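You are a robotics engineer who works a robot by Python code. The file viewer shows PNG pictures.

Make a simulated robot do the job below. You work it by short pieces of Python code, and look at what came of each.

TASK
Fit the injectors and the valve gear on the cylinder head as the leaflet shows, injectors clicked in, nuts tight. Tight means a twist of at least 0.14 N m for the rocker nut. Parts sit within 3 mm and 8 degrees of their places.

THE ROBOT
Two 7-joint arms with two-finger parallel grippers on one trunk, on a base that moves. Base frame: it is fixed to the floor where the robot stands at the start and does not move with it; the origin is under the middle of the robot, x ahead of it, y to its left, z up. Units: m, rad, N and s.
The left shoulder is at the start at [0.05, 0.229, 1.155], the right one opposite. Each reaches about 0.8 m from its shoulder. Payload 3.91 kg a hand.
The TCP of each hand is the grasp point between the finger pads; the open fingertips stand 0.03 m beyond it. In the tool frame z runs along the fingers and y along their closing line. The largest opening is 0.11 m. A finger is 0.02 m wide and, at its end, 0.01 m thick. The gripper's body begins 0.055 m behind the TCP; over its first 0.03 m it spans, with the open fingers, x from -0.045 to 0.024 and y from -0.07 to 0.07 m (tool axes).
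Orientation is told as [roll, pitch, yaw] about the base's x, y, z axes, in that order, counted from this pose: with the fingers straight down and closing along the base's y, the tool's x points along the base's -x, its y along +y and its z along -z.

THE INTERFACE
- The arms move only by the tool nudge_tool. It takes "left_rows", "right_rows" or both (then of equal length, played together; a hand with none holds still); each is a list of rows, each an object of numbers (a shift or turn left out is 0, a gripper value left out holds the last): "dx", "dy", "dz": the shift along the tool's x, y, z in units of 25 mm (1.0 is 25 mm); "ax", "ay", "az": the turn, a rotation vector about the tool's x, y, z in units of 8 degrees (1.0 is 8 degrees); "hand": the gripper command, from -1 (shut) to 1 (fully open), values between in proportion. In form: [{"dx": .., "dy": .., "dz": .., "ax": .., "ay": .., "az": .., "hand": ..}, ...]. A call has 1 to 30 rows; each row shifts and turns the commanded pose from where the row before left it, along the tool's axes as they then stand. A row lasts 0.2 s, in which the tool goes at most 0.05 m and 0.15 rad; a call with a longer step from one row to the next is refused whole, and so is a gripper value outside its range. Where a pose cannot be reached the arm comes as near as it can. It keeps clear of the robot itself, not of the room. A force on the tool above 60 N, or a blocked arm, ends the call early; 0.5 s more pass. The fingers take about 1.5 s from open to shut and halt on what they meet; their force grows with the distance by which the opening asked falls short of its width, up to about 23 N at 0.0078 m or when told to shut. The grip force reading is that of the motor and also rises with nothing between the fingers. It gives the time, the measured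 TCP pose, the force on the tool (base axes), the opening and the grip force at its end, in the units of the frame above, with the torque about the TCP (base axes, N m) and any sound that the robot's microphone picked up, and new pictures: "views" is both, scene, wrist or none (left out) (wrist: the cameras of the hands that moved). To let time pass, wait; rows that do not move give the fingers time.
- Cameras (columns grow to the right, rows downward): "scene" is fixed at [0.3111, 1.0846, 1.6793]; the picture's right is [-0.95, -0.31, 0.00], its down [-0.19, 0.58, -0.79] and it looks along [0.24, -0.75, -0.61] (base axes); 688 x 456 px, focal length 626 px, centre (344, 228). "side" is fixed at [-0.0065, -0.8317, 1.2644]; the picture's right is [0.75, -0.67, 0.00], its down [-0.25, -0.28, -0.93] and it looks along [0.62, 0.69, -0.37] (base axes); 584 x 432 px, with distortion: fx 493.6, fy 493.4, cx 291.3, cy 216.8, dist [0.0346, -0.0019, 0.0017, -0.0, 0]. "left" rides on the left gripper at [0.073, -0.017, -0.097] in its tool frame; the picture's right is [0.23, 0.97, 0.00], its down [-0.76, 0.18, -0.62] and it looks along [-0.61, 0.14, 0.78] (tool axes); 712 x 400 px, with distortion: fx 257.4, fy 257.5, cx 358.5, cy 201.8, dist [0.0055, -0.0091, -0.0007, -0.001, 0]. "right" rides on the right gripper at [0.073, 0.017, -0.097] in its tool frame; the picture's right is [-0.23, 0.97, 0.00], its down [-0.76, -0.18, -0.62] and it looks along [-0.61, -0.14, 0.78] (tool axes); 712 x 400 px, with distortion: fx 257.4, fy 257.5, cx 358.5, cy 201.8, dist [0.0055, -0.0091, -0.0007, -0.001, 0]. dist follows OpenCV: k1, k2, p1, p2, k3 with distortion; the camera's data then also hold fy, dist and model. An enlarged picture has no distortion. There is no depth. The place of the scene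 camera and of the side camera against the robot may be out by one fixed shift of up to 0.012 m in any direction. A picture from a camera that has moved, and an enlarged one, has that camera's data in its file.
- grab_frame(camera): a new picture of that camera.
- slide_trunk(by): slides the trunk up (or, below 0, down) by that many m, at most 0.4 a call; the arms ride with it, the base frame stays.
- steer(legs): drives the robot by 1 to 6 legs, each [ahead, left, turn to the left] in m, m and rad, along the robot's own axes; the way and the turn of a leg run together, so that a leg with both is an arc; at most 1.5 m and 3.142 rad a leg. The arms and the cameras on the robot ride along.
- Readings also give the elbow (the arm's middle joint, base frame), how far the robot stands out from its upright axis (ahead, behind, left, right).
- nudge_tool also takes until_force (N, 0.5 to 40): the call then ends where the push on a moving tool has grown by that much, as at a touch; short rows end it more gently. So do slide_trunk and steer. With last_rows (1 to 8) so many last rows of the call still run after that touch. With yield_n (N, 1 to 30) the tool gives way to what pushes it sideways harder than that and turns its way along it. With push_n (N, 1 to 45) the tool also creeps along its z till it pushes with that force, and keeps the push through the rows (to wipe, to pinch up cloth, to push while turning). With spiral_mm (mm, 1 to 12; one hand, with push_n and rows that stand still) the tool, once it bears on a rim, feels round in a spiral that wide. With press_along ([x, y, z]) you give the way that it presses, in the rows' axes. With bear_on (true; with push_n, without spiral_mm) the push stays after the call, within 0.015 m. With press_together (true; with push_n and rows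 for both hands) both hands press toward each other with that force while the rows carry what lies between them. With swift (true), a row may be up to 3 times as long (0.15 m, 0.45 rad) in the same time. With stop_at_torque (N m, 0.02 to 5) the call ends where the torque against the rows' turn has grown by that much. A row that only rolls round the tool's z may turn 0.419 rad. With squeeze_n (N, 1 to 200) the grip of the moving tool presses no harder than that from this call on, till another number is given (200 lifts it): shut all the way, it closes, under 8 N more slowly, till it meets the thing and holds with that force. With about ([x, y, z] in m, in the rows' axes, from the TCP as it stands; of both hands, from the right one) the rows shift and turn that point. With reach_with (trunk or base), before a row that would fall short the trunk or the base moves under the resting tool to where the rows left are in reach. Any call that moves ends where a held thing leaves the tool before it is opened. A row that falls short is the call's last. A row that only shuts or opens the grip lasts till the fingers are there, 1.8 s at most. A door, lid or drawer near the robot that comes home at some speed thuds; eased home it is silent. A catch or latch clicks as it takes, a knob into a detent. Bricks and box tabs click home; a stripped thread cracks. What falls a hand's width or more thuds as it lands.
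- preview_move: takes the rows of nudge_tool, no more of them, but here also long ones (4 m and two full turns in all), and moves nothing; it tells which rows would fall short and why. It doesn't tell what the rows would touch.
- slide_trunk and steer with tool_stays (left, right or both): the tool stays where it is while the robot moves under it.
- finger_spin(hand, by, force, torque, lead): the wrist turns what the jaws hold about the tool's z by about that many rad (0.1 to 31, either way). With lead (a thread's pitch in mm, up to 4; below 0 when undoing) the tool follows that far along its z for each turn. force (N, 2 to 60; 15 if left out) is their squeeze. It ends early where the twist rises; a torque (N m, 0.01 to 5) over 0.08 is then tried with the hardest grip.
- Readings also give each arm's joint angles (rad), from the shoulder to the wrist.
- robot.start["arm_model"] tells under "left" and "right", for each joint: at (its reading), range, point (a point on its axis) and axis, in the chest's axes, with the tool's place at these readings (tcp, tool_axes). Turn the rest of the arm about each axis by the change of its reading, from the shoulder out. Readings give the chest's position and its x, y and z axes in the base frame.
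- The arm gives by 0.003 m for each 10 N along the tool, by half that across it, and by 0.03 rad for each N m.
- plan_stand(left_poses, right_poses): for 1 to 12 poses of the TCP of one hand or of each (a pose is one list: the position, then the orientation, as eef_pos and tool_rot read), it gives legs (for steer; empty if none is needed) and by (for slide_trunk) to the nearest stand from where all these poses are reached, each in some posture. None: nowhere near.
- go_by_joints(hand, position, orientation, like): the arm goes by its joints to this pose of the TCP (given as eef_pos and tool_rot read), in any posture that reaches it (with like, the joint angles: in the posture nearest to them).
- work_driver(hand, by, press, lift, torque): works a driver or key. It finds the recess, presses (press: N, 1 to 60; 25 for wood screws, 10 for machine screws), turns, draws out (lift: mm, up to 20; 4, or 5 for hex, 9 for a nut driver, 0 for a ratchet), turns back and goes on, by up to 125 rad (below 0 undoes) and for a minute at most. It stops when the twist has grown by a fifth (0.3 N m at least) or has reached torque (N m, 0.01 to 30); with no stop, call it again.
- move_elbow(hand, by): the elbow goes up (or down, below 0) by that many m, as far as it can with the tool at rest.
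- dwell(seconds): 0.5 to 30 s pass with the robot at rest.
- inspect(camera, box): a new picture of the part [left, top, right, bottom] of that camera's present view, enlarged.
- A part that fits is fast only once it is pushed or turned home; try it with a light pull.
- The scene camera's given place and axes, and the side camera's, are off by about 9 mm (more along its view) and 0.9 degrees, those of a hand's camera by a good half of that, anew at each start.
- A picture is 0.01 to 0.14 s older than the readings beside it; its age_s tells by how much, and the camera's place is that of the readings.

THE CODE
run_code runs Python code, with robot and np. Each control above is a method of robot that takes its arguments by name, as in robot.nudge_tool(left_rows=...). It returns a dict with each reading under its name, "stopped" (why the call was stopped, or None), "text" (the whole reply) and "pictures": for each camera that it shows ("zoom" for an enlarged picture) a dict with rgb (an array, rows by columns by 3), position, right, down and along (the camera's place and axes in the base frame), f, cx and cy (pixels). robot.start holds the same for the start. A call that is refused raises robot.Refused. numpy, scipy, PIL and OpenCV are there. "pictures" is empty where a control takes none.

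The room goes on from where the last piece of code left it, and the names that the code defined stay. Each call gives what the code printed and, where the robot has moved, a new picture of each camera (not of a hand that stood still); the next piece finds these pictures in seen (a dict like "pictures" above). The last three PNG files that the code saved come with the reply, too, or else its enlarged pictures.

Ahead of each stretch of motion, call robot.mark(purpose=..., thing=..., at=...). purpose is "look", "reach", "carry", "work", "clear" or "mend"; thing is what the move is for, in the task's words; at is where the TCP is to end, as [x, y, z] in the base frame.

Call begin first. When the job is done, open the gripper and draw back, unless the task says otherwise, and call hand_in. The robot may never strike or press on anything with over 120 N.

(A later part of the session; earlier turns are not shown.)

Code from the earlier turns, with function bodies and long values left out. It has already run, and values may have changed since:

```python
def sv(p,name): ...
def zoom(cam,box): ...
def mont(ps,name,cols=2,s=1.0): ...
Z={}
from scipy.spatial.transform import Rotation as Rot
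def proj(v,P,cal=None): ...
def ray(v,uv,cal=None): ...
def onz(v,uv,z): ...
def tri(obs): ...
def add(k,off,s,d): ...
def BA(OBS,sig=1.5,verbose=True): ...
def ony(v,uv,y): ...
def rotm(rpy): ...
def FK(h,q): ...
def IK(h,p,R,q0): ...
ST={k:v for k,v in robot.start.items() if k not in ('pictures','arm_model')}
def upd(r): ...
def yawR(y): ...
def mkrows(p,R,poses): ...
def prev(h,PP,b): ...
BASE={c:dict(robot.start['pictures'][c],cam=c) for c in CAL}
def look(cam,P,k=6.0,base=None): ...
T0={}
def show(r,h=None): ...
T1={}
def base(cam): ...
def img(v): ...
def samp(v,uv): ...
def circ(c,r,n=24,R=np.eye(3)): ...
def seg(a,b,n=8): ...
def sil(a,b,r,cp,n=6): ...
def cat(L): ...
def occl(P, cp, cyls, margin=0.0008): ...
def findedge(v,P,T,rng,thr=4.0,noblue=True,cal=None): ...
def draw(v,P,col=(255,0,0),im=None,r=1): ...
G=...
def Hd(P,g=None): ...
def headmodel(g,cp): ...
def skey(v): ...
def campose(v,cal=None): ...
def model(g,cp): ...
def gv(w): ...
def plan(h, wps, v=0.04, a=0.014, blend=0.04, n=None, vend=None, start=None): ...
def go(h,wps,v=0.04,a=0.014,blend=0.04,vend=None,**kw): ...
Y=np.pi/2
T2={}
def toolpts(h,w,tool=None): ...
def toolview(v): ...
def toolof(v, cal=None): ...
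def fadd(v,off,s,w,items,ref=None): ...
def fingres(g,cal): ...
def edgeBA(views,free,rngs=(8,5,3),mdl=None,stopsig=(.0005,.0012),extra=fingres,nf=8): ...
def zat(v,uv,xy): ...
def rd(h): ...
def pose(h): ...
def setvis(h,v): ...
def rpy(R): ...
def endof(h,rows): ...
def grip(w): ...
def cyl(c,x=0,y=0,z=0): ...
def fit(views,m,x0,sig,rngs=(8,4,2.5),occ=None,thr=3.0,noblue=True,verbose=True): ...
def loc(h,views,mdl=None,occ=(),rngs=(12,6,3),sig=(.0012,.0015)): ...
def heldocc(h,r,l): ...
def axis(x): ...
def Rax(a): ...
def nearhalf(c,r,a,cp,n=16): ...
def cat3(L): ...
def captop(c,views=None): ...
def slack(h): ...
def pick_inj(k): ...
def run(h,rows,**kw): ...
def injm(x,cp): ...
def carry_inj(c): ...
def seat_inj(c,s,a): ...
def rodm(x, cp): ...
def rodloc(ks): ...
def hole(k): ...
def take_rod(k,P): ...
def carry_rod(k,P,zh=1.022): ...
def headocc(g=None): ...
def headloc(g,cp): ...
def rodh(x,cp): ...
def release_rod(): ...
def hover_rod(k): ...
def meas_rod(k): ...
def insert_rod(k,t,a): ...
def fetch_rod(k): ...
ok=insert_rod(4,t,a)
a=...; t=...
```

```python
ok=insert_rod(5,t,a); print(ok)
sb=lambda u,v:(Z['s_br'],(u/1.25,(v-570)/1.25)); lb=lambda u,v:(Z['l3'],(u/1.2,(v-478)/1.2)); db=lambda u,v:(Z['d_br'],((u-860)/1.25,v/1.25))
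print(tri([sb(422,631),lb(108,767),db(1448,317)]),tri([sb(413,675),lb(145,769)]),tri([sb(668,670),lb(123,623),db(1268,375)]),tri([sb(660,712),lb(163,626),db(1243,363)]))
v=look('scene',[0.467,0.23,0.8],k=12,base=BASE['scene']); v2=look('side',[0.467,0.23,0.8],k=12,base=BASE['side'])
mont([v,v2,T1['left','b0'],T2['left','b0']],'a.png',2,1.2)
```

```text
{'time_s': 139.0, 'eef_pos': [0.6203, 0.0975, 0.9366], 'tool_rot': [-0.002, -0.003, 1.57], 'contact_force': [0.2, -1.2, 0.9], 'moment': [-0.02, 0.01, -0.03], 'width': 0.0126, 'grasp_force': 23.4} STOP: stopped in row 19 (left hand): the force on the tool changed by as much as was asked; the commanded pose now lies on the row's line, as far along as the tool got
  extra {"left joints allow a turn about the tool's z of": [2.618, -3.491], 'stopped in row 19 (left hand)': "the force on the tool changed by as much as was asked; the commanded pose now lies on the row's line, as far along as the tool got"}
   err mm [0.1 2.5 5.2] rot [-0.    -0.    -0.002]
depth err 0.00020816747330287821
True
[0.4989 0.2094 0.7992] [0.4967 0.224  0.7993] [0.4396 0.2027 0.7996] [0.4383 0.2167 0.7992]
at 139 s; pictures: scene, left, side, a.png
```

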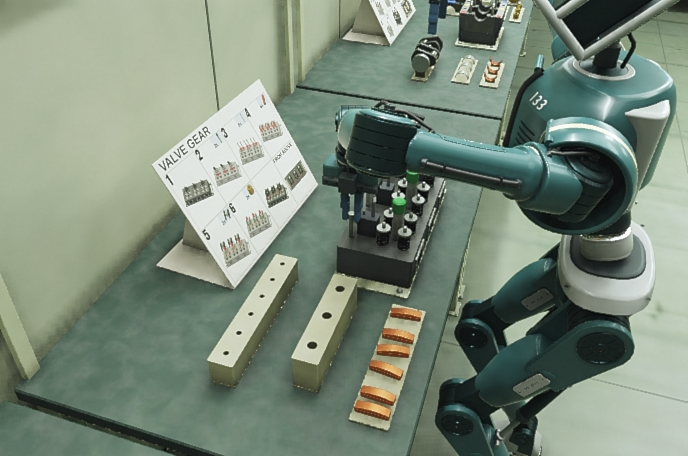

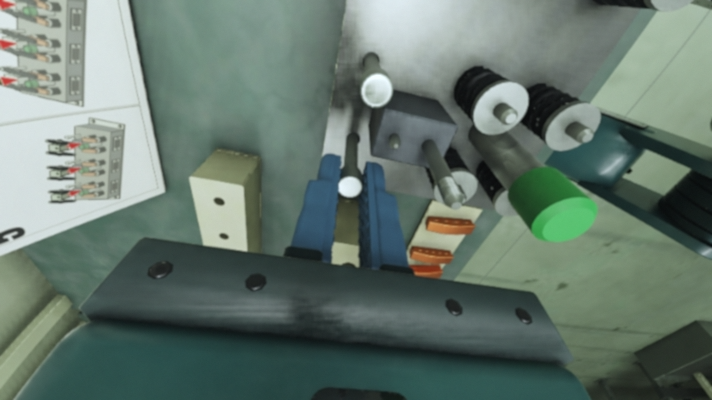

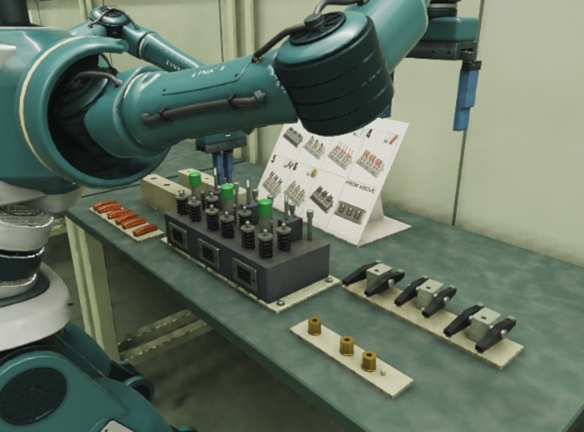

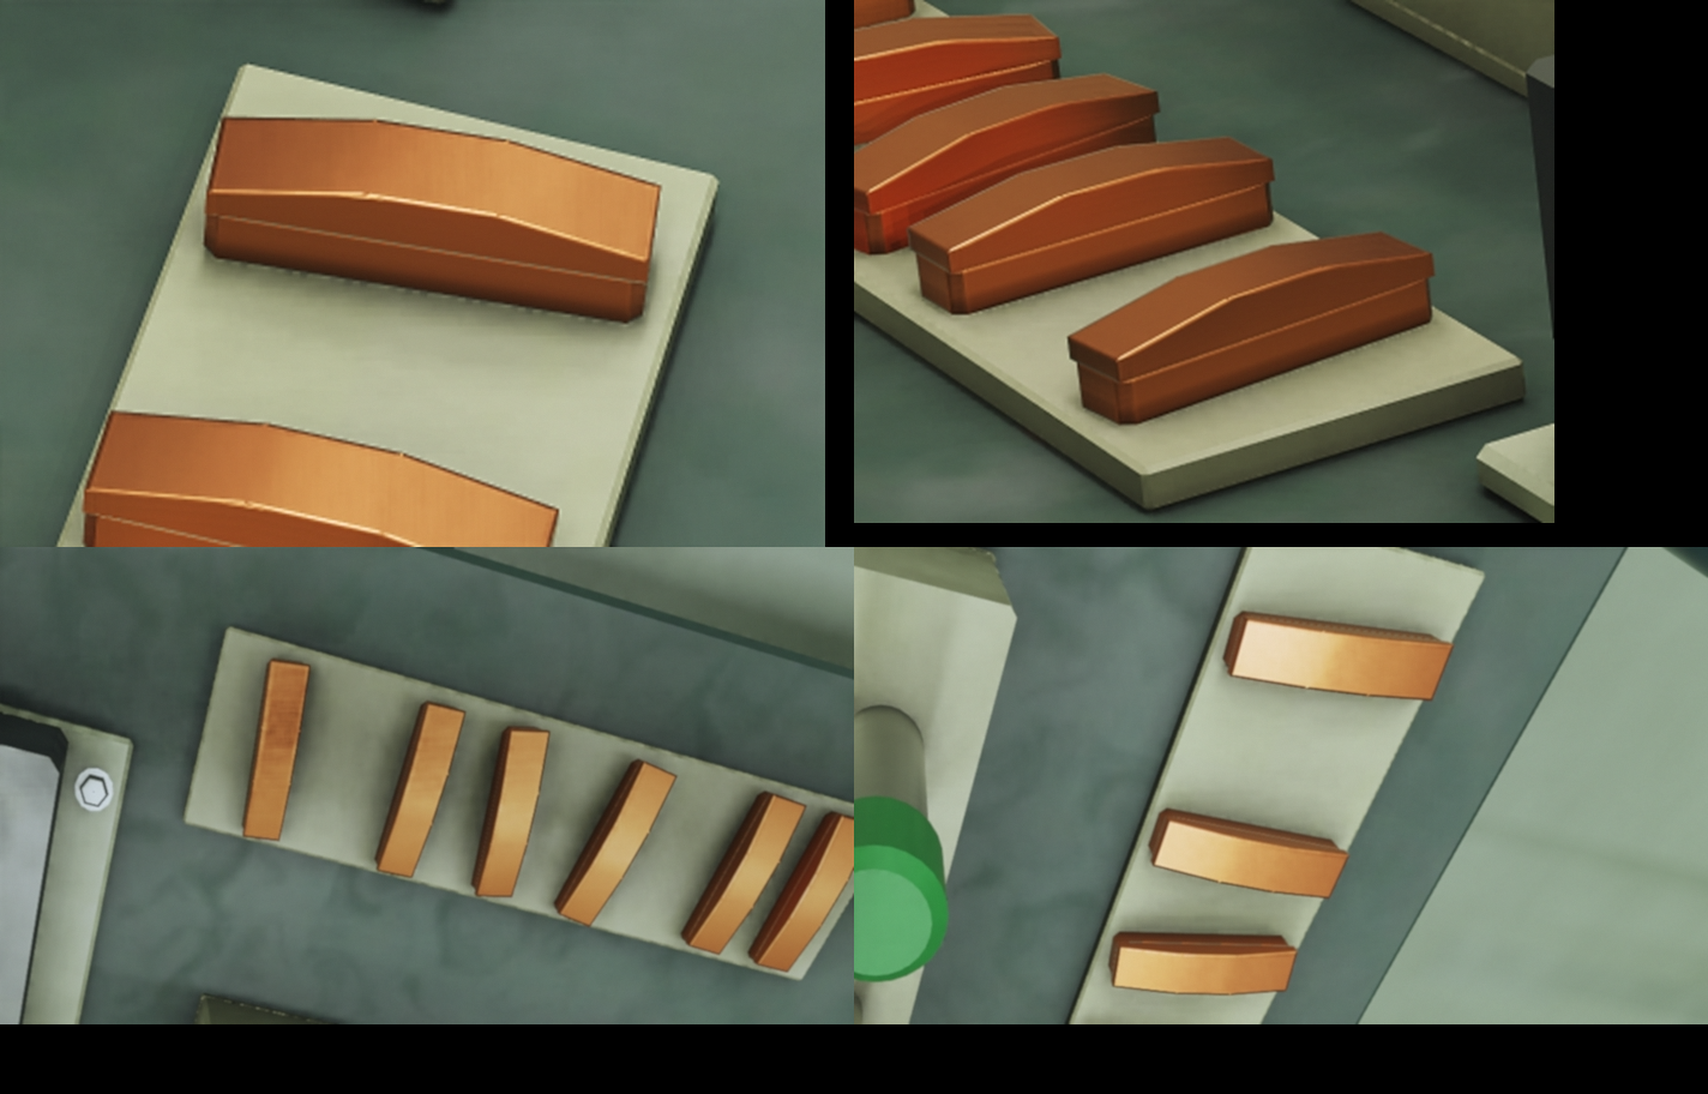

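```python
vb=[v,v2]
print('mid',tri([(v,(376/1.2,121/1.2)),(v2,((1324-854)/1.2,257/1.2))]),tri([(v,(508/1.2,142/1.2)),(v2,((1229-854)/1.2,300/1.2))]))
print('plate',tri([(v,(717/1.2,180/1.2)),(v2,((1145-854)/1.2,474/1.2))]),tri([(v,(246/1.2,66/1.2)),(v2,((1521-854)/1.2,361/1.2))]))
print('table',zat(v2,((1148-854)/1.2,510/1.2),tri([(v,(717/1.2,180/1.2)),(v2,((1145-854)/1.2,474/1.2))])[:2]))
BD=dict(l=0.030,w=0.0074,h=0.004,xm=0.009,e=0.012)
def brm(x,cp,D=None,R=None):
    D=D or BD; l,w,h,xm,e=[D[k] for k in('l','w','h','xm','e')]
    R=Rot.from_rotvec([x[4],x[5],0]).as_matrix()@Rot.from_euler('z',x[3]).as_matrix(); c=np.array(x[:3]); q=R.T@(cp-c); L=[]
    for s in(-1,1):
        L+=[seg([-l,s*w,0],[-xm,s*w,h],6),seg([-xm,s*w,h],[xm,s*w,h],5),seg([xm,s*w,h],[l,s*w,0],6),seg([s*l,-w,0],[s*l,w,0],7)]
    s=np.sign(q[1]); P,T=seg([-l+.002,s*w,-e],[l-.002,s*w,-e],10); L.append((P,T,np.full(10,abs(q[1])>0.25*q[2]+w)))
    P,T,ok=cat3(L); return c+P@R.T,T@R.T,ok
bv=T1['left','b0']; crn=[((272,660),(308,665),(244,834),(279,839)),((427,703),(464,712),(384,869),(412,877)),((511,728),(549,730),(480,893),(513,896)),((641,760),(676,775),(565,911),(589,925)),((772,793),(805,805),(691,944),(718,954)),((840,812),(868,824),(759,962),(787,971))]
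BR=[]
vsb=[T0['scene','b0'],T0['scene','b4'],T1['left','b0'],T1['left','b4'],T0['left','b0'],T0['left','b4'],T2['left','b0'],T0['right','b0']]
for cs in crn:
    Q=np.array([onz(bv,(u/1.2,(w-547)/1.2),0.7993) for u,w in cs]); c=Q.mean(0); d=Q[2:].mean(0)-Q[:2].mean(0)
    BR.append(fit(vsb,brm,[*c,np.arctan2(d[1],d[0]),0,0],[.002,.002,.001,.05,1e-4,1e-4],rngs=(5,3,2)))
ims=[]
for vv in (T0['scene','b0'],T0['scene','b4'],T1['left','b4'],v2):
    ims.append(draw(vv,np.concatenate([brm(x,campose(vv)[0])[0] for x in BR])))
mont(ims,'a.png',2,1.2)
```

```text
mid [0.4785 0.2076 0.8044] [0.4604 0.2046 0.803 ]
plate [0.4342 0.1853 0.7862] [0.501  0.1853 0.7865]
table [0.4342 0.1853 0.78  ]
fit n [58, 48, 48, 48, 58] med 0.37 x [ 0.4683  0.2132  0.7996  0.1129 -0.      0.    ] sd [0.0001 0.     0.0001 0.0019 0.0001 0.0001]
fit n [58, 48, 48, 47, 13, 51, 58] med 0.41 x [ 0.4693  0.2731  0.7996  0.0377 -0.      0.    ] sd [0.0001 0.     0.0001 0.0019 0.0001 0.0001]
fit n [58, 10, 58, 58, 47, 48, 58, 58] med 0.46 x [ 0.4683  0.3122  0.7996  0.1968 -0.      0.    ] sd [0.0001 0.     0.     0.0017 0.0001 0.0001]
fit n [35, 58, 58, 58, 58, 58, 41] med 0.33 x [ 0.469   0.3584  0.7996 -0.1045  0.     -0.    ] sd [0.0001 0.     0.     0.0018 0.0001 0.0001]
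fit n [58, 58, 58, 9, 46] med 0.4 x [ 0.4677  0.4163  0.7996 -0.032   0.     -0.    ] sd [0.0001 0.     0.0001 0.0025 0.0001 0.0001]
fit n [58, 46, 58, 48] med 0.46 x [ 0.468   0.4485  0.7996  0.0016  0.     -0.    ] sd [0.0001 0.     0.0001 0.0025 0.0001 0.0001]
at 139 s; pictures: a.png
```

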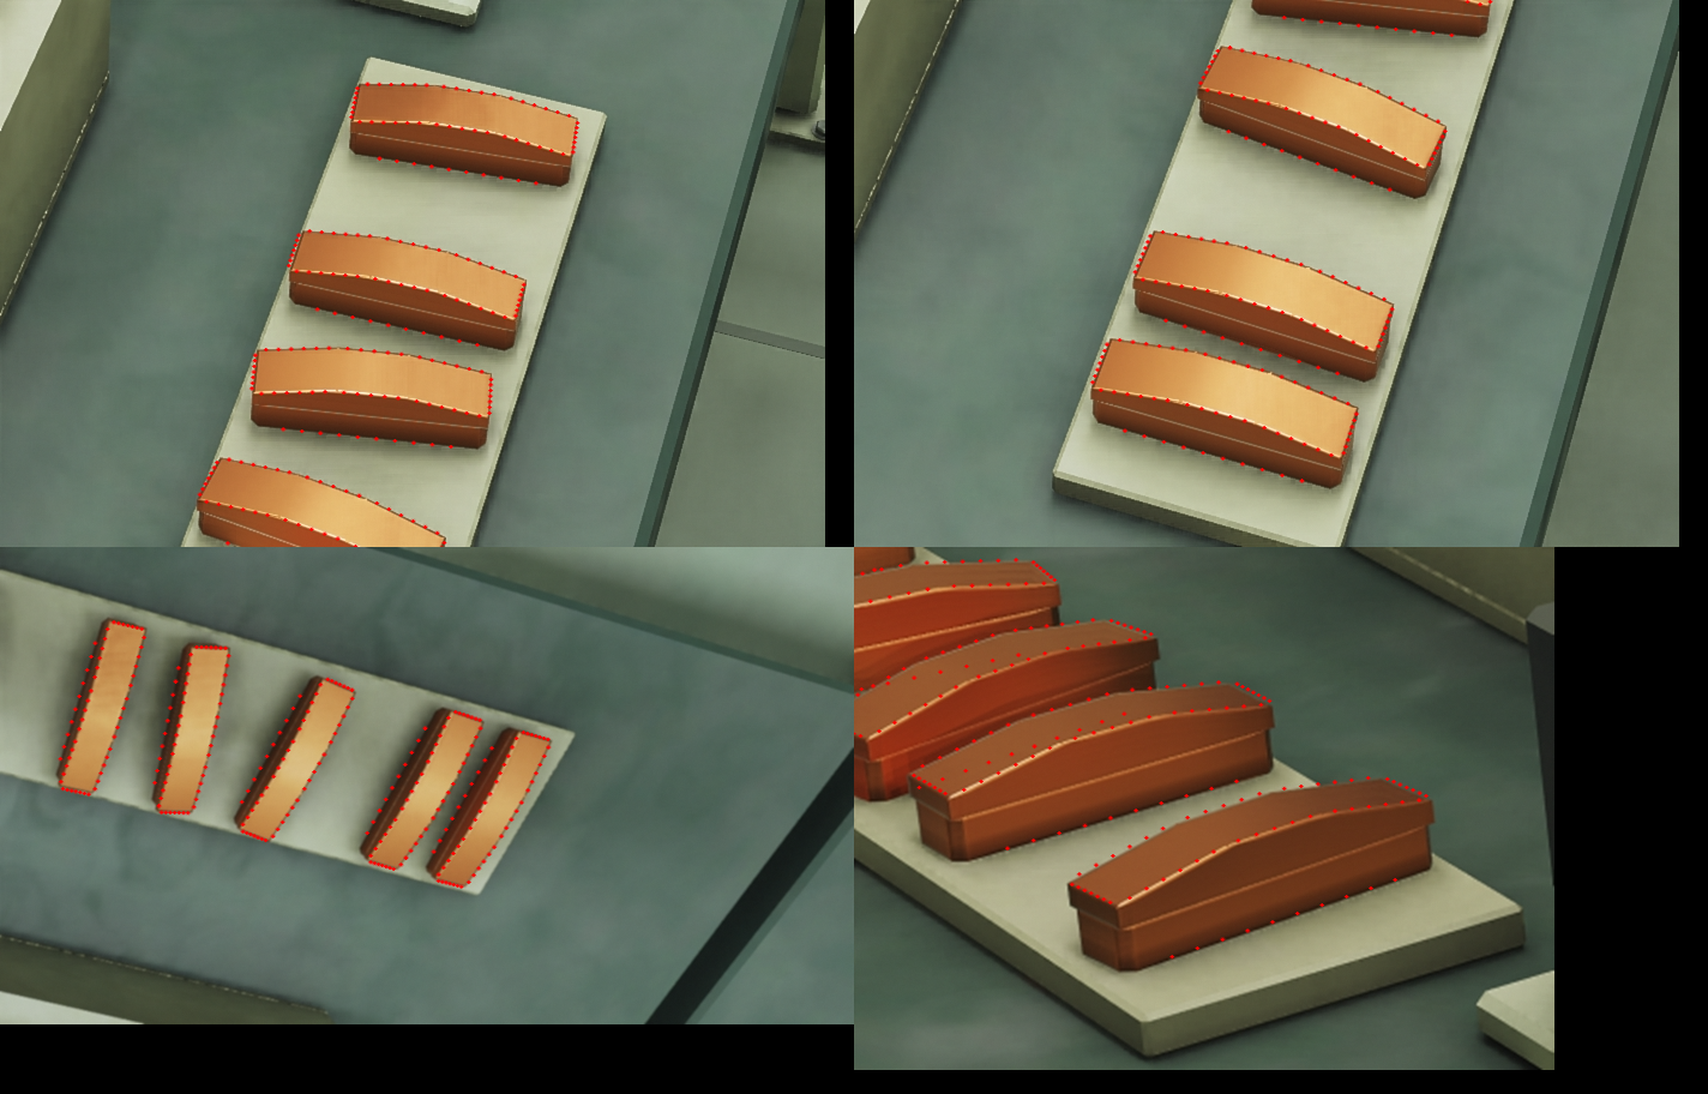

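```python
BD.update(e=0.013,w=0.0073,l=0.0298)
LEFTB=list(range(6))
def brloc(g,cp): return cat3([brm(BR[k],cp) for k in LEFTB])
def hover_br(k,first=False):
    p,R=pose('left'); x=BR[k]; yw=Y+x[3]
    robot.mark(purpose='reach',thing='valve bridge',at=[x[0],x[1],0.819])
    if first: wps=[([p[0],p[1],0.985],None,None),([x[0]+0.01,x[1],0.97],yw,0.078),([x[0],x[1],0.852],yw,0.078)]
    else: wps=[([p[0],p[1],1.015],None,None),([x[0]+0.015,max(0.2,x[1]-0.08),1.01],yw,0.078),([x[0],x[1],0.90],yw,0.078),([x[0],x[1],0.852],yw,0.078)]
    rows=plan('left',wps,blend=[0.025,0.06] if first else [0.025,0.06,0.03],v=0.045,a=0.011)
    t=robot.preview_move(left_rows=rows)['text']; assert 'every row' in t,t
    run('left',rows,views='none')
    b=base('left'); vs=[look('left',[x[0],x[1]+0.025,0.8],k=2.4,base=b)]
    loc('left',vs,mdl=brloc,rngs=(14,7,3)); 
    mont([draw(vs[0],brloc(G,campose(vs[0])[0])[0])],'b.png',1)
release_rod(); hover_br(0,True)
```

```text
{'time_s': 139.5, 'eef_pos': [0.6204, 0.0975, 0.9366], 'tool_rot': [-0.002, -0.003, 1.57], 'contact_force': [0.6, 0.2, 0.5], 'moment': [-0.02, -0.02, 0.02], 'width': 0.0299, 'grasp_force': 0.0} STOP: None
  extra {'left_mean force': [-0.27, 0.27, 0.09], 'right_mean force': [0.12, 0.28, -0.03], "left joints allow a turn about the tool's z of": [2.618, -3.491]}
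   err mm [0.1 0.  0. ] rot [0. 0. 0.]
{'time_s': 142.4, 'eef_pos': [0.4692, 0.2115, 0.8515], 'tool_rot': [0.003, -0.002, 1.681], 'contact_force': [-0.5, -0.2, -0.1], 'moment': [0.01, -0.01, -0.01], 'width': 0.0785, 'grasp_force': 0.0} STOP: None
  extra {"left joints allow a turn about the tool's z of": [2.967, -3.142]}
   err mm [ 0.1 -2.1  0.5] rot [ 0.002  0.004 -0.003]
loc n [174] med 0.63 stop [ 0.0003  0.001  -0.0012  0.0002 -0.0011  0.0019]
left vis [0.4691 0.2107 0.8516] [0.0031 0.0026 1.6831] bias [-0.0001 -0.0008  0.0001]
at 142 s; pictures: scene, left, side, b.png
```

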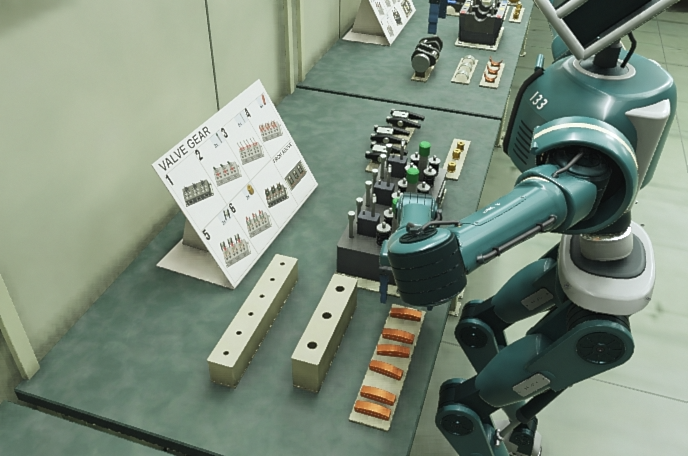

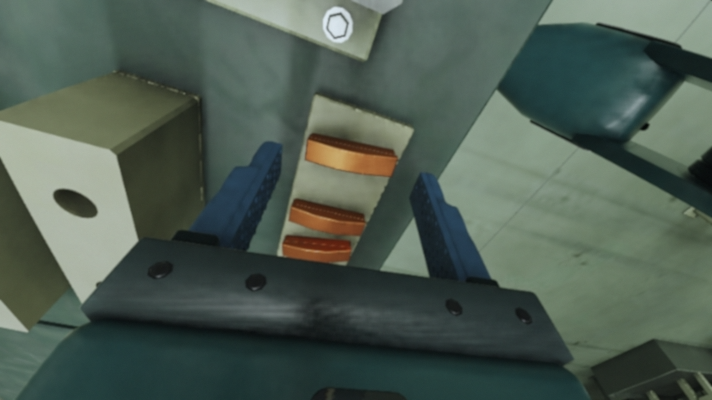

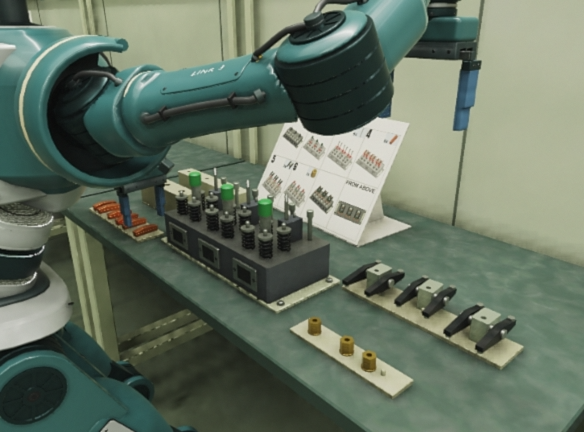

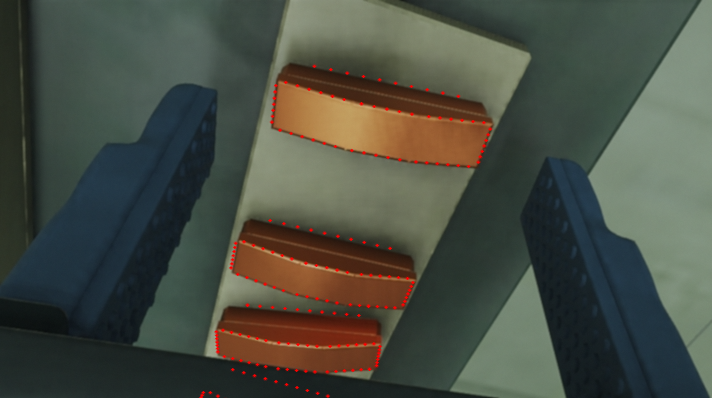

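```python
def seat(k): return cyl(k//2,0,(-0.026,0.026)[k%2],0.046)
def take_br(k):
    x=BR[k]; p,R=pose('left'); yw=Y+x[3]; Rt=Rot.from_euler('z',yw-rpy(R)[2]).as_matrix()@R
    r=run('left',plan('left',[([x[0],x[1],0.836],Rt,0.072),([x[0],x[1],0.8193],Rt,0.072)],v=0.015,a=0.008)+[{}]+grip(0),views='none')
    assert 0.056<r['left_width']<0.062; LEFTB.remove(k); return r
def carry_br(k):
    S=seat(k); p,R=pose('left'); Rt=Rot.from_euler('z',Y+G['yaw']-rpy(R)[2]).as_matrix()@R
    robot.mark(purpose='carry',thing='valve bridge',at=[S[0],S[1],0.9387])
    top=1.012 if k<5 else 0.975
    if k<5: wps=[([p[0],p[1],0.87],None,None),([p[0]+0.01,0.19 if k else p[1],top],Rt,None),([S[0],S[1],top],Rt,None),([S[0],S[1],0.954],Rt,None)]; bl=[0.03,0.05,0.018]
    else: wps=[([p[0],p[1],0.87],None,None),([S[0]-0.03,0.2,top],Rt,None),([S[0],S[1],top],Rt,None),([S[0],S[1],0.954],Rt,None)]; bl=[0.03,0.05,0.015]
    rows=plan('left',wps,blend=bl,v=0.042,a=0.010)
    t=robot.preview_move(left_rows=rows)['text']; assert 'every row' in t,t
    return run('left',rows,views='none')
take_br(0)
gv0=look('left',[BR[0][0],BR[0][1],0.8],k=2.6)
carry_br(0)
S=seat(0); b=base('left')
va=look('left',[S[0]+0.02,S[1]+0.0,0.91],k=1.7,base=b); vb_=look('left',[S[0],S[1],0.925],k=2.8,base=b)
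vs=[look('side',[S[0],S[1],0.925],base=BASE['side']),look('scene',[S[0],S[1],0.925],base=BASE['scene'])]
mont([draw(va,headloc(G,None)[0]),vb_]+vs+[gv0],'a.png',2,1.1)
```

```text
{'time_s': 144.4, 'eef_pos': [0.467, 0.2141, 0.8188], 'tool_rot': [0.004, -0.002, 1.681], 'contact_force': [0.8, -0.8, -1.3], 'moment': [0.02, 0.03, -0.02], 'width': 0.0597, 'grasp_force': 23.3} STOP: None
  extra {'left_mean force': [0.16, -0.02, 0.18], 'right_mean force': [-0.1, -0.07, -0.09], "left joints allow a turn about the tool's z of": [2.967, -3.142]}
   err mm [-1.4  0.1 -0.4] rot [-0.     0.001 -0.001]
{'time_s': 148.8, 'eef_pos': [0.5283, -0.1979, 0.9514], 'tool_rot': [0.0, -0.001, 1.574], 'contact_force': [0.3, -0.5, -1.0], 'moment': [-0.03, 0.03, -0.01], 'width': 0.0597, 'grasp_force': 22.8} STOP: None
  extra {"left joints allow a turn about the tool's z of": [2.967, -2.967]}
   err mm [-1.3 -2.3 -2.5] rot [-0.001 -0.003  0.006]
at 149 s; pictures: scene, left, side, a.png
```

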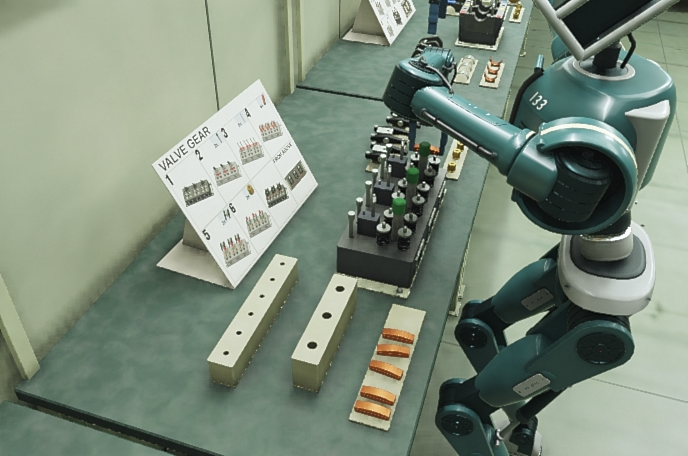

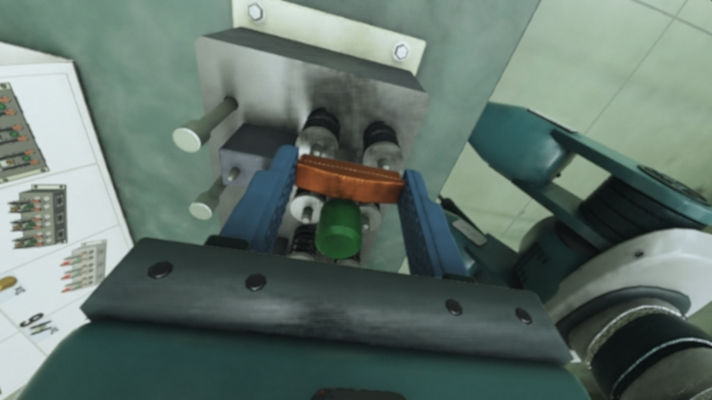

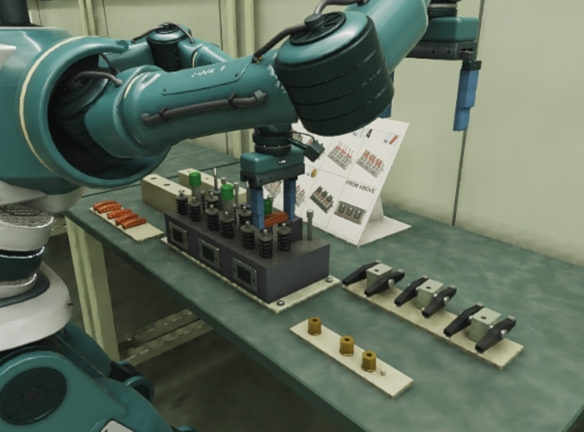

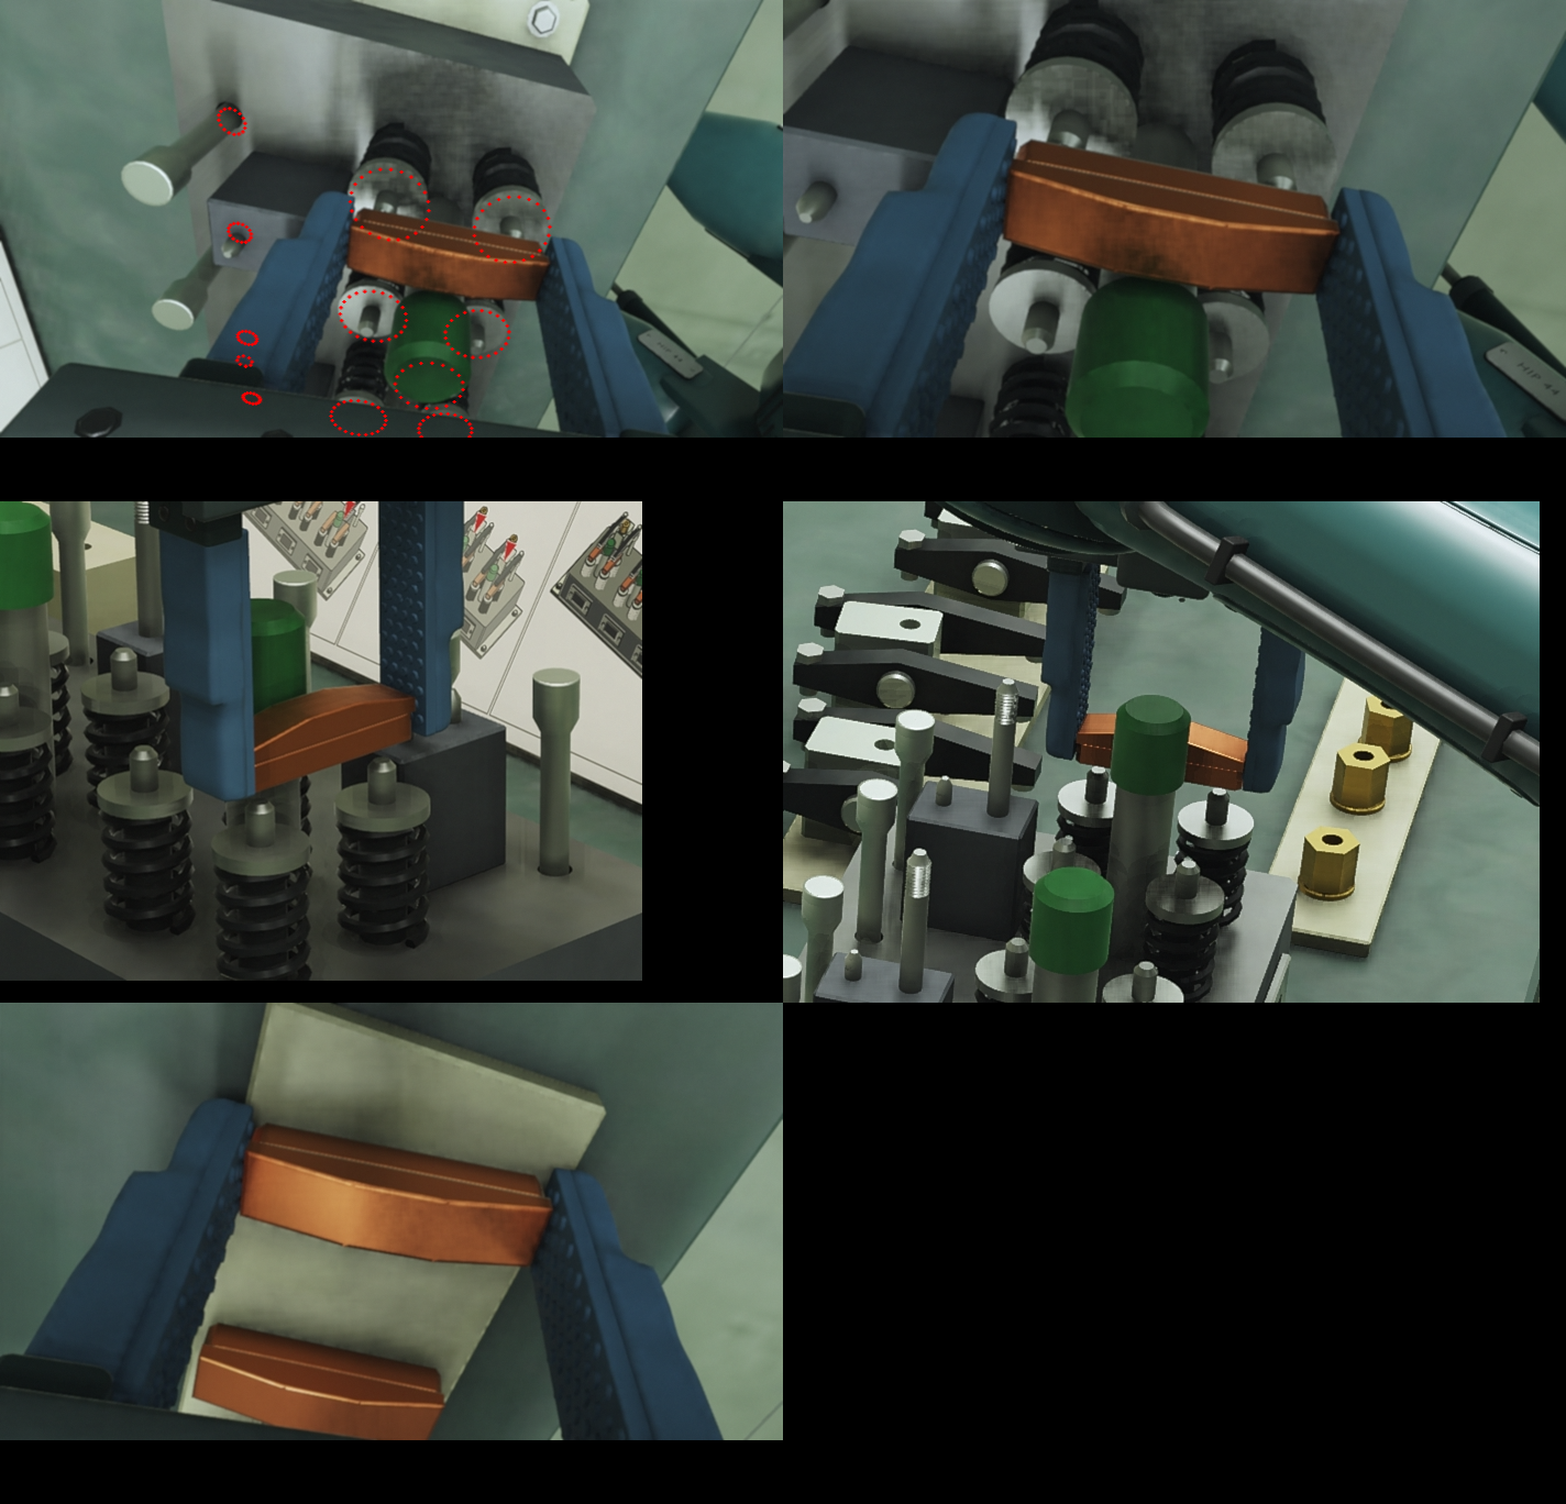

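```python
def boxhit(P,cp,p,R,boxes,m=0.001):
    q=(P-p)@R; d=(cp-P)@R; hid=np.zeros(len(P),bool)
    for lo,hi in boxes:
        lo=np.array(lo)-m;hi=np.array(hi)+m
        with np.errstate(divide='ignore',invalid='ignore'): t1=(lo-q)/d;t2=(hi-q)/d
        a_=np.nanmax(np.minimum(t1,t2),1);b_=np.nanmin(np.maximum(t1,t2),1); hid|=(b_>np.maximum(a_,0.004))&(a_<1)
    return hid
def toolboxes(h):
    w=ST[h+'_width']/2
    return [([-.045,-.075,-.085],[.024,.075,-.055]),([-.01,w+.001,-.055],[.01,w+.015,.002]),([-.01,-w-.015,-.055],[.01,-w-.001,.002]),([-.01,w+.001,0],[.01,w+.01,.03]),([-.01,-w-.01,0],[.01,-w-.001,.03])]
PLACED=[]   # (p,R,boxes) of parts set on the head
def visible(h,P,cp,held=()):
    p,R=pose(h); ok=~boxhit(P,cp,p,R,toolboxes(h)+list(held))
    for q,Q,bx in PLACED: ok&=~boxhit(P,cp,q,Q,bx)
    return ok
def headloc2(h,held=()):
    def m(g,cp):
        P,T=headloc(g,cp); return P,T,visible(h,P,cp,held)
    return m
BD.update(wb=0.0068)
def brm(x,cp,D=None):
    D=D or BD; l,w,h,xm,e,wb=[D[k] for k in('l','w','h','xm','e','wb')]
    R=Rot.from_rotvec([x[4],x[5],0]).as_matrix()@Rot.from_euler('z',x[3]).as_matrix(); c=np.array(x[:3]); q=R.T@(cp-c); L=[]
    for s in(-1,1):
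        L+=[seg([-l,s*w,0],[-xm,s*w,h],6),seg([-xm,s*w,h],[xm,s*w,h],5),seg([xm,s*w,h],[l,s*w,0],6),seg([s*l,-w,0],[s*l,w,0],7)]
    s=1 if q[1]>0 else -1; P,T=seg([-l+.002,s*wb,-e],[l-.002,s*wb,-e],12); L.append((P,T,np.full(12,abs(q[1])>0.25*q[2]+w)))
    P,T,ok=cat3(L); return c+P@R.T,T@R.T,ok
HB=[([-.009,-.03,.014],[.009,.03,.033])]
loc('left',[va,vb_],mdl=headloc2('left',HB),rngs=(14,7,3),sig=(.002,.0015)); p,R=pose('left')
def brfull(x,cp):
    D=dict(BD); D.update(zip(('l','w','h','xm','e','wb'),x[6:])); P,T,ok=brm(x,cp,D); return P,T,ok&visible('left',P,cp)
c0=p+R[:,2]*0.0195
xb=fit([vb_]+vs,brfull,[*c0,0,0,0]+[BD[k] for k in('l','w','h','xm','e','wb')],[.002,.002,.002,.03,.05,.02]+[.0005]*6,rngs=(8,4,2),occ=headocc())
print('off',xb[:3]-S,'in hand',R.T@(xb[:3]-p))
ims=[]
for vv in [vb_]+vs:
    P_,T_,ok=brfull(xb,campose(vv)[0]); ims.append(draw(vv,P_[ok]))
P_,T_,ok=headloc2('left',HB)(G,campose(va)[0]); mont(ims+[draw(va,P_[ok])],'a.png',2,1.2)
```

```text
loc n [46, 37] med 0.18 stop [ 0.0005  0.0018  0.0007 -0.0005  0.0004 -0.0008]
left vis [ 0.5289 -0.1962  0.9515] [-0.002   0.001   1.5746] bias [0.0006 0.0017 0.0001]
fit n [55, 47, 30] med 0.32 x [ 0.529  -0.1949  0.9319  0.0048  0.0078 -0.0088  0.0293  0.0076  0.0036  0.0089  0.0122  0.0072] sd [0.0001 0.0001 0.0001 0.0029 0.0084 0.0032 0.0001 0.0001 0.0002 0.0004 0.0002 0.0002]
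off [-0.0005  0.0015  0.0264] in hand [-0.0013 -0.      0.0196]
at 149 s; pictures: a.png
```

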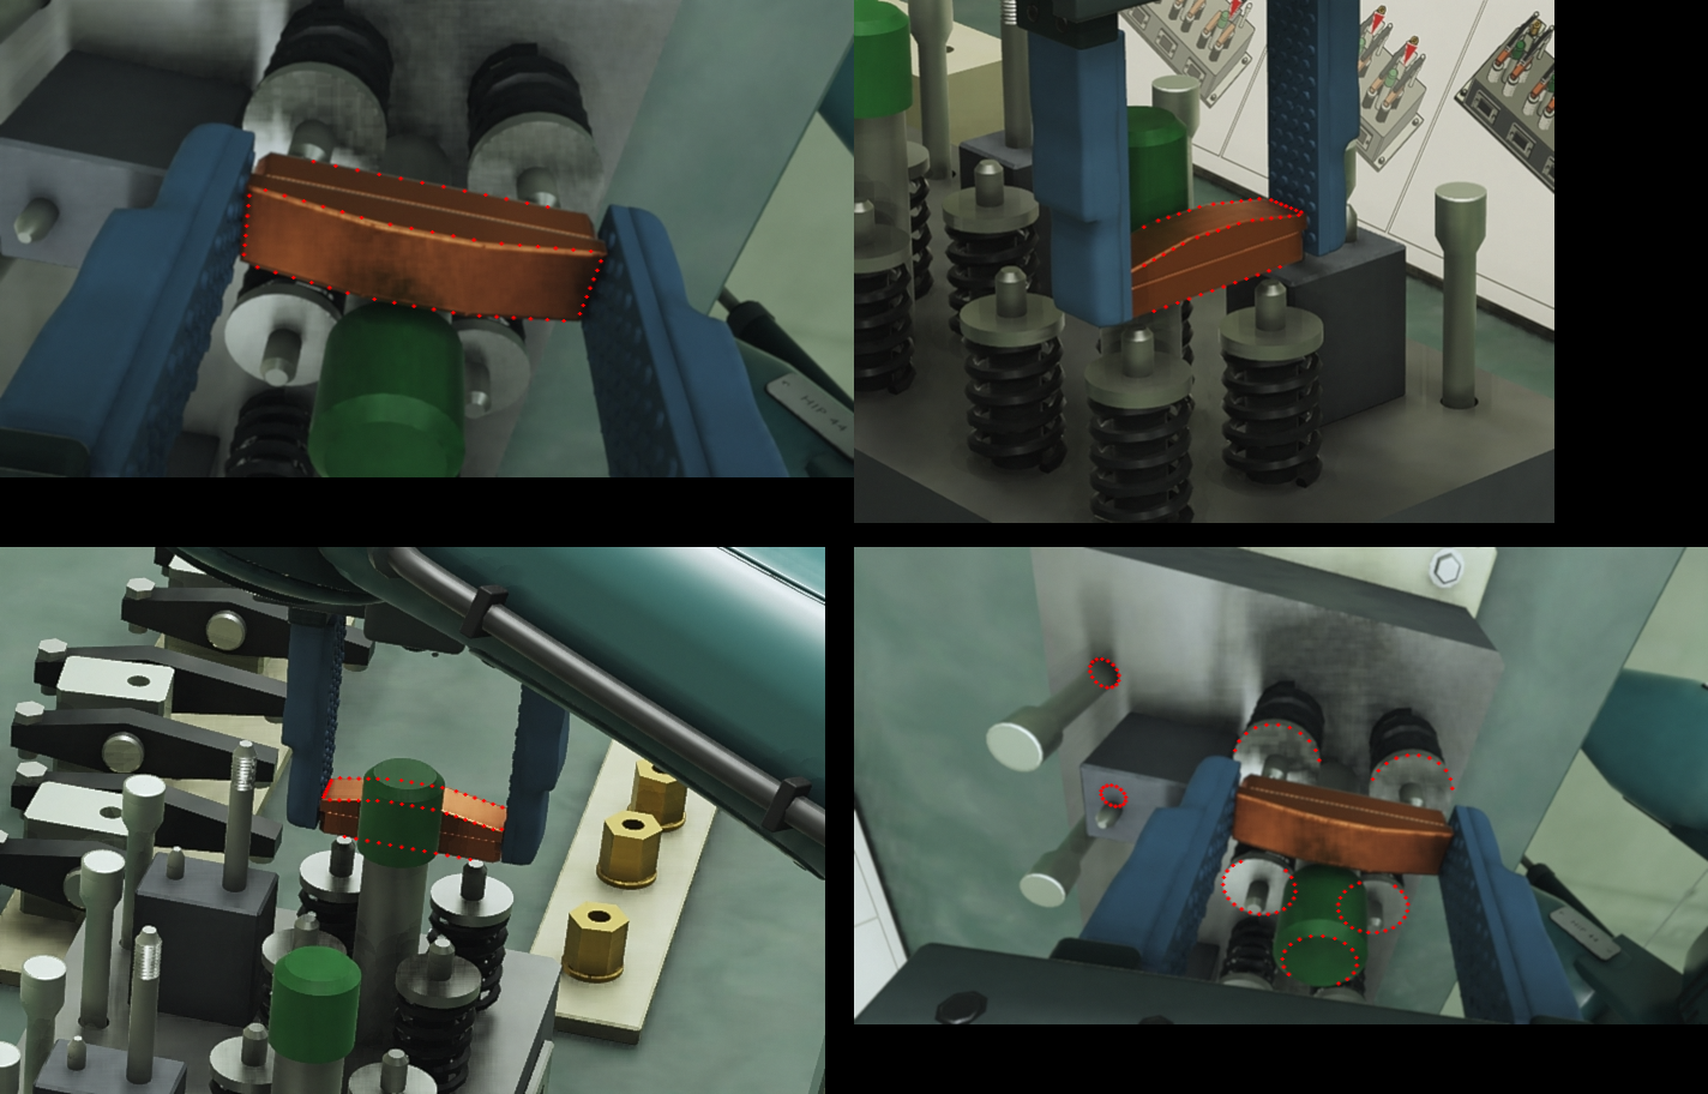

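```python
BD.update(l=0.0294,w=0.0075,h=0.0038,e=0.0125,wb=0.0072)
def brvis(x,cp):
    P,T,ok=brm(x,cp); return P,T,ok&visible('left',P,cp)
def set_br(k,xb):
    S=seat(k); p,R=pose('left'); dy=G['yaw']-xb[3]; Rt=Rot.from_euler('z',dy if abs(dy)>0.008 else 0).as_matrix()@R
    off=p-xb[:3]; tx=S[:2]+off[:2]; zt=S[2]+0.0127+off[2]
    robot.mark(purpose='carry',thing='valve bridge',at=[tx[0],tx[1],zt])
    z1=min(p[2]-0.001,zt+0.0115)
    rows=plan('left',[([*tx,z1],Rt,None),([*tx,zt-0.006],Rt,None)],v=0.003,a=0.003,blend=0.001)
    r=run('left',rows,until_force=4,views='none'); return zt
def meas_br(k,fine=True):
    S=seat(k); b=base('left')
    va=look('left',[S[0]+0.02,S[1]+0.0,0.91],k=1.7,base=b); vb_=look('left',[S[0],S[1],0.925],k=2.8,base=b)
    vs=[look('side',[S[0],S[1],0.925],base=BASE['side']),look('scene',[S[0],S[1],0.925],base=BASE['scene'])]
    loc('left',[va,vb_],mdl=headloc2('left',HB),rngs=(14,7,3),sig=(.002,.0015)); p,R=pose('left')
    xb=fit([vb_]+vs,brvis,[*(p+R[:,2]*0.0196),rpy(R)[2]-Y,0,0],[.002,.002,.001,.03,.03,.02],rngs=(8,4,2),occ=headocc())
    print('off',xb[:3]-S,'in hand',R.T@(xb[:3]-p)); ims=[]
    for vv in [vb_]+vs:
        P_,T_,ok=brvis(xb,campose(vv)[0]); ims.append(draw(vv,P_[ok]))
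    P_,T_,ok=headloc2('left',HB)(G,campose(va)[0]); mont(ims+[draw(va,P_[ok])],'a.png',2,1.0); return xb
zt=set_br(0,xb); print(zt); xb=meas_br(0)
```

```text
{'time_s': 150.9, 'eef_pos': [0.5299, -0.1967, 0.9372], 'tool_rot': [0.0, -0.001, 1.574], 'contact_force': [0.3, 0.2, 0.8], 'moment': [-0.04, 0.03, -0.01], 'width': 0.0597, 'grasp_force': 23.7} STOP: stopped in row 8 (left hand): the force on the tool changed by as much as was asked; the commanded pose now lies on the row's line, as far along as the tool got
  extra {"left joints allow a turn about the tool's z of": [2.967, -2.967], 'stopped in row 8 (left hand)': "the force on the tool changed by as much as was asked; the commanded pose now lies on the row's line, as far along as the tool got"}
   err mm [1.1 2.7 5.5] rot [ 0.  0. -0.]
0.9378513389189715
loc n [34, 31] med 0.61 stop [-0.0013  0.0023  0.0041  0.0007 -0.0003  0.0003]
left vis [ 0.53   -0.1948  0.9341] [-0.0014  0.0033  1.5746] bias [ 0.0001  0.0019 -0.0031]
fit n [57, 44, 12] med 0.39 x [ 0.5298 -0.1948  0.9164 -0.0185  0.0047 -0.0464] sd [0.0001 0.0001 0.0001 0.0039 0.0051 0.0049]
off [0.0003 0.0016 0.0108] in hand [-0.      0.0002  0.0178]
at 151 s; pictures: scene, left, side, a.png
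```

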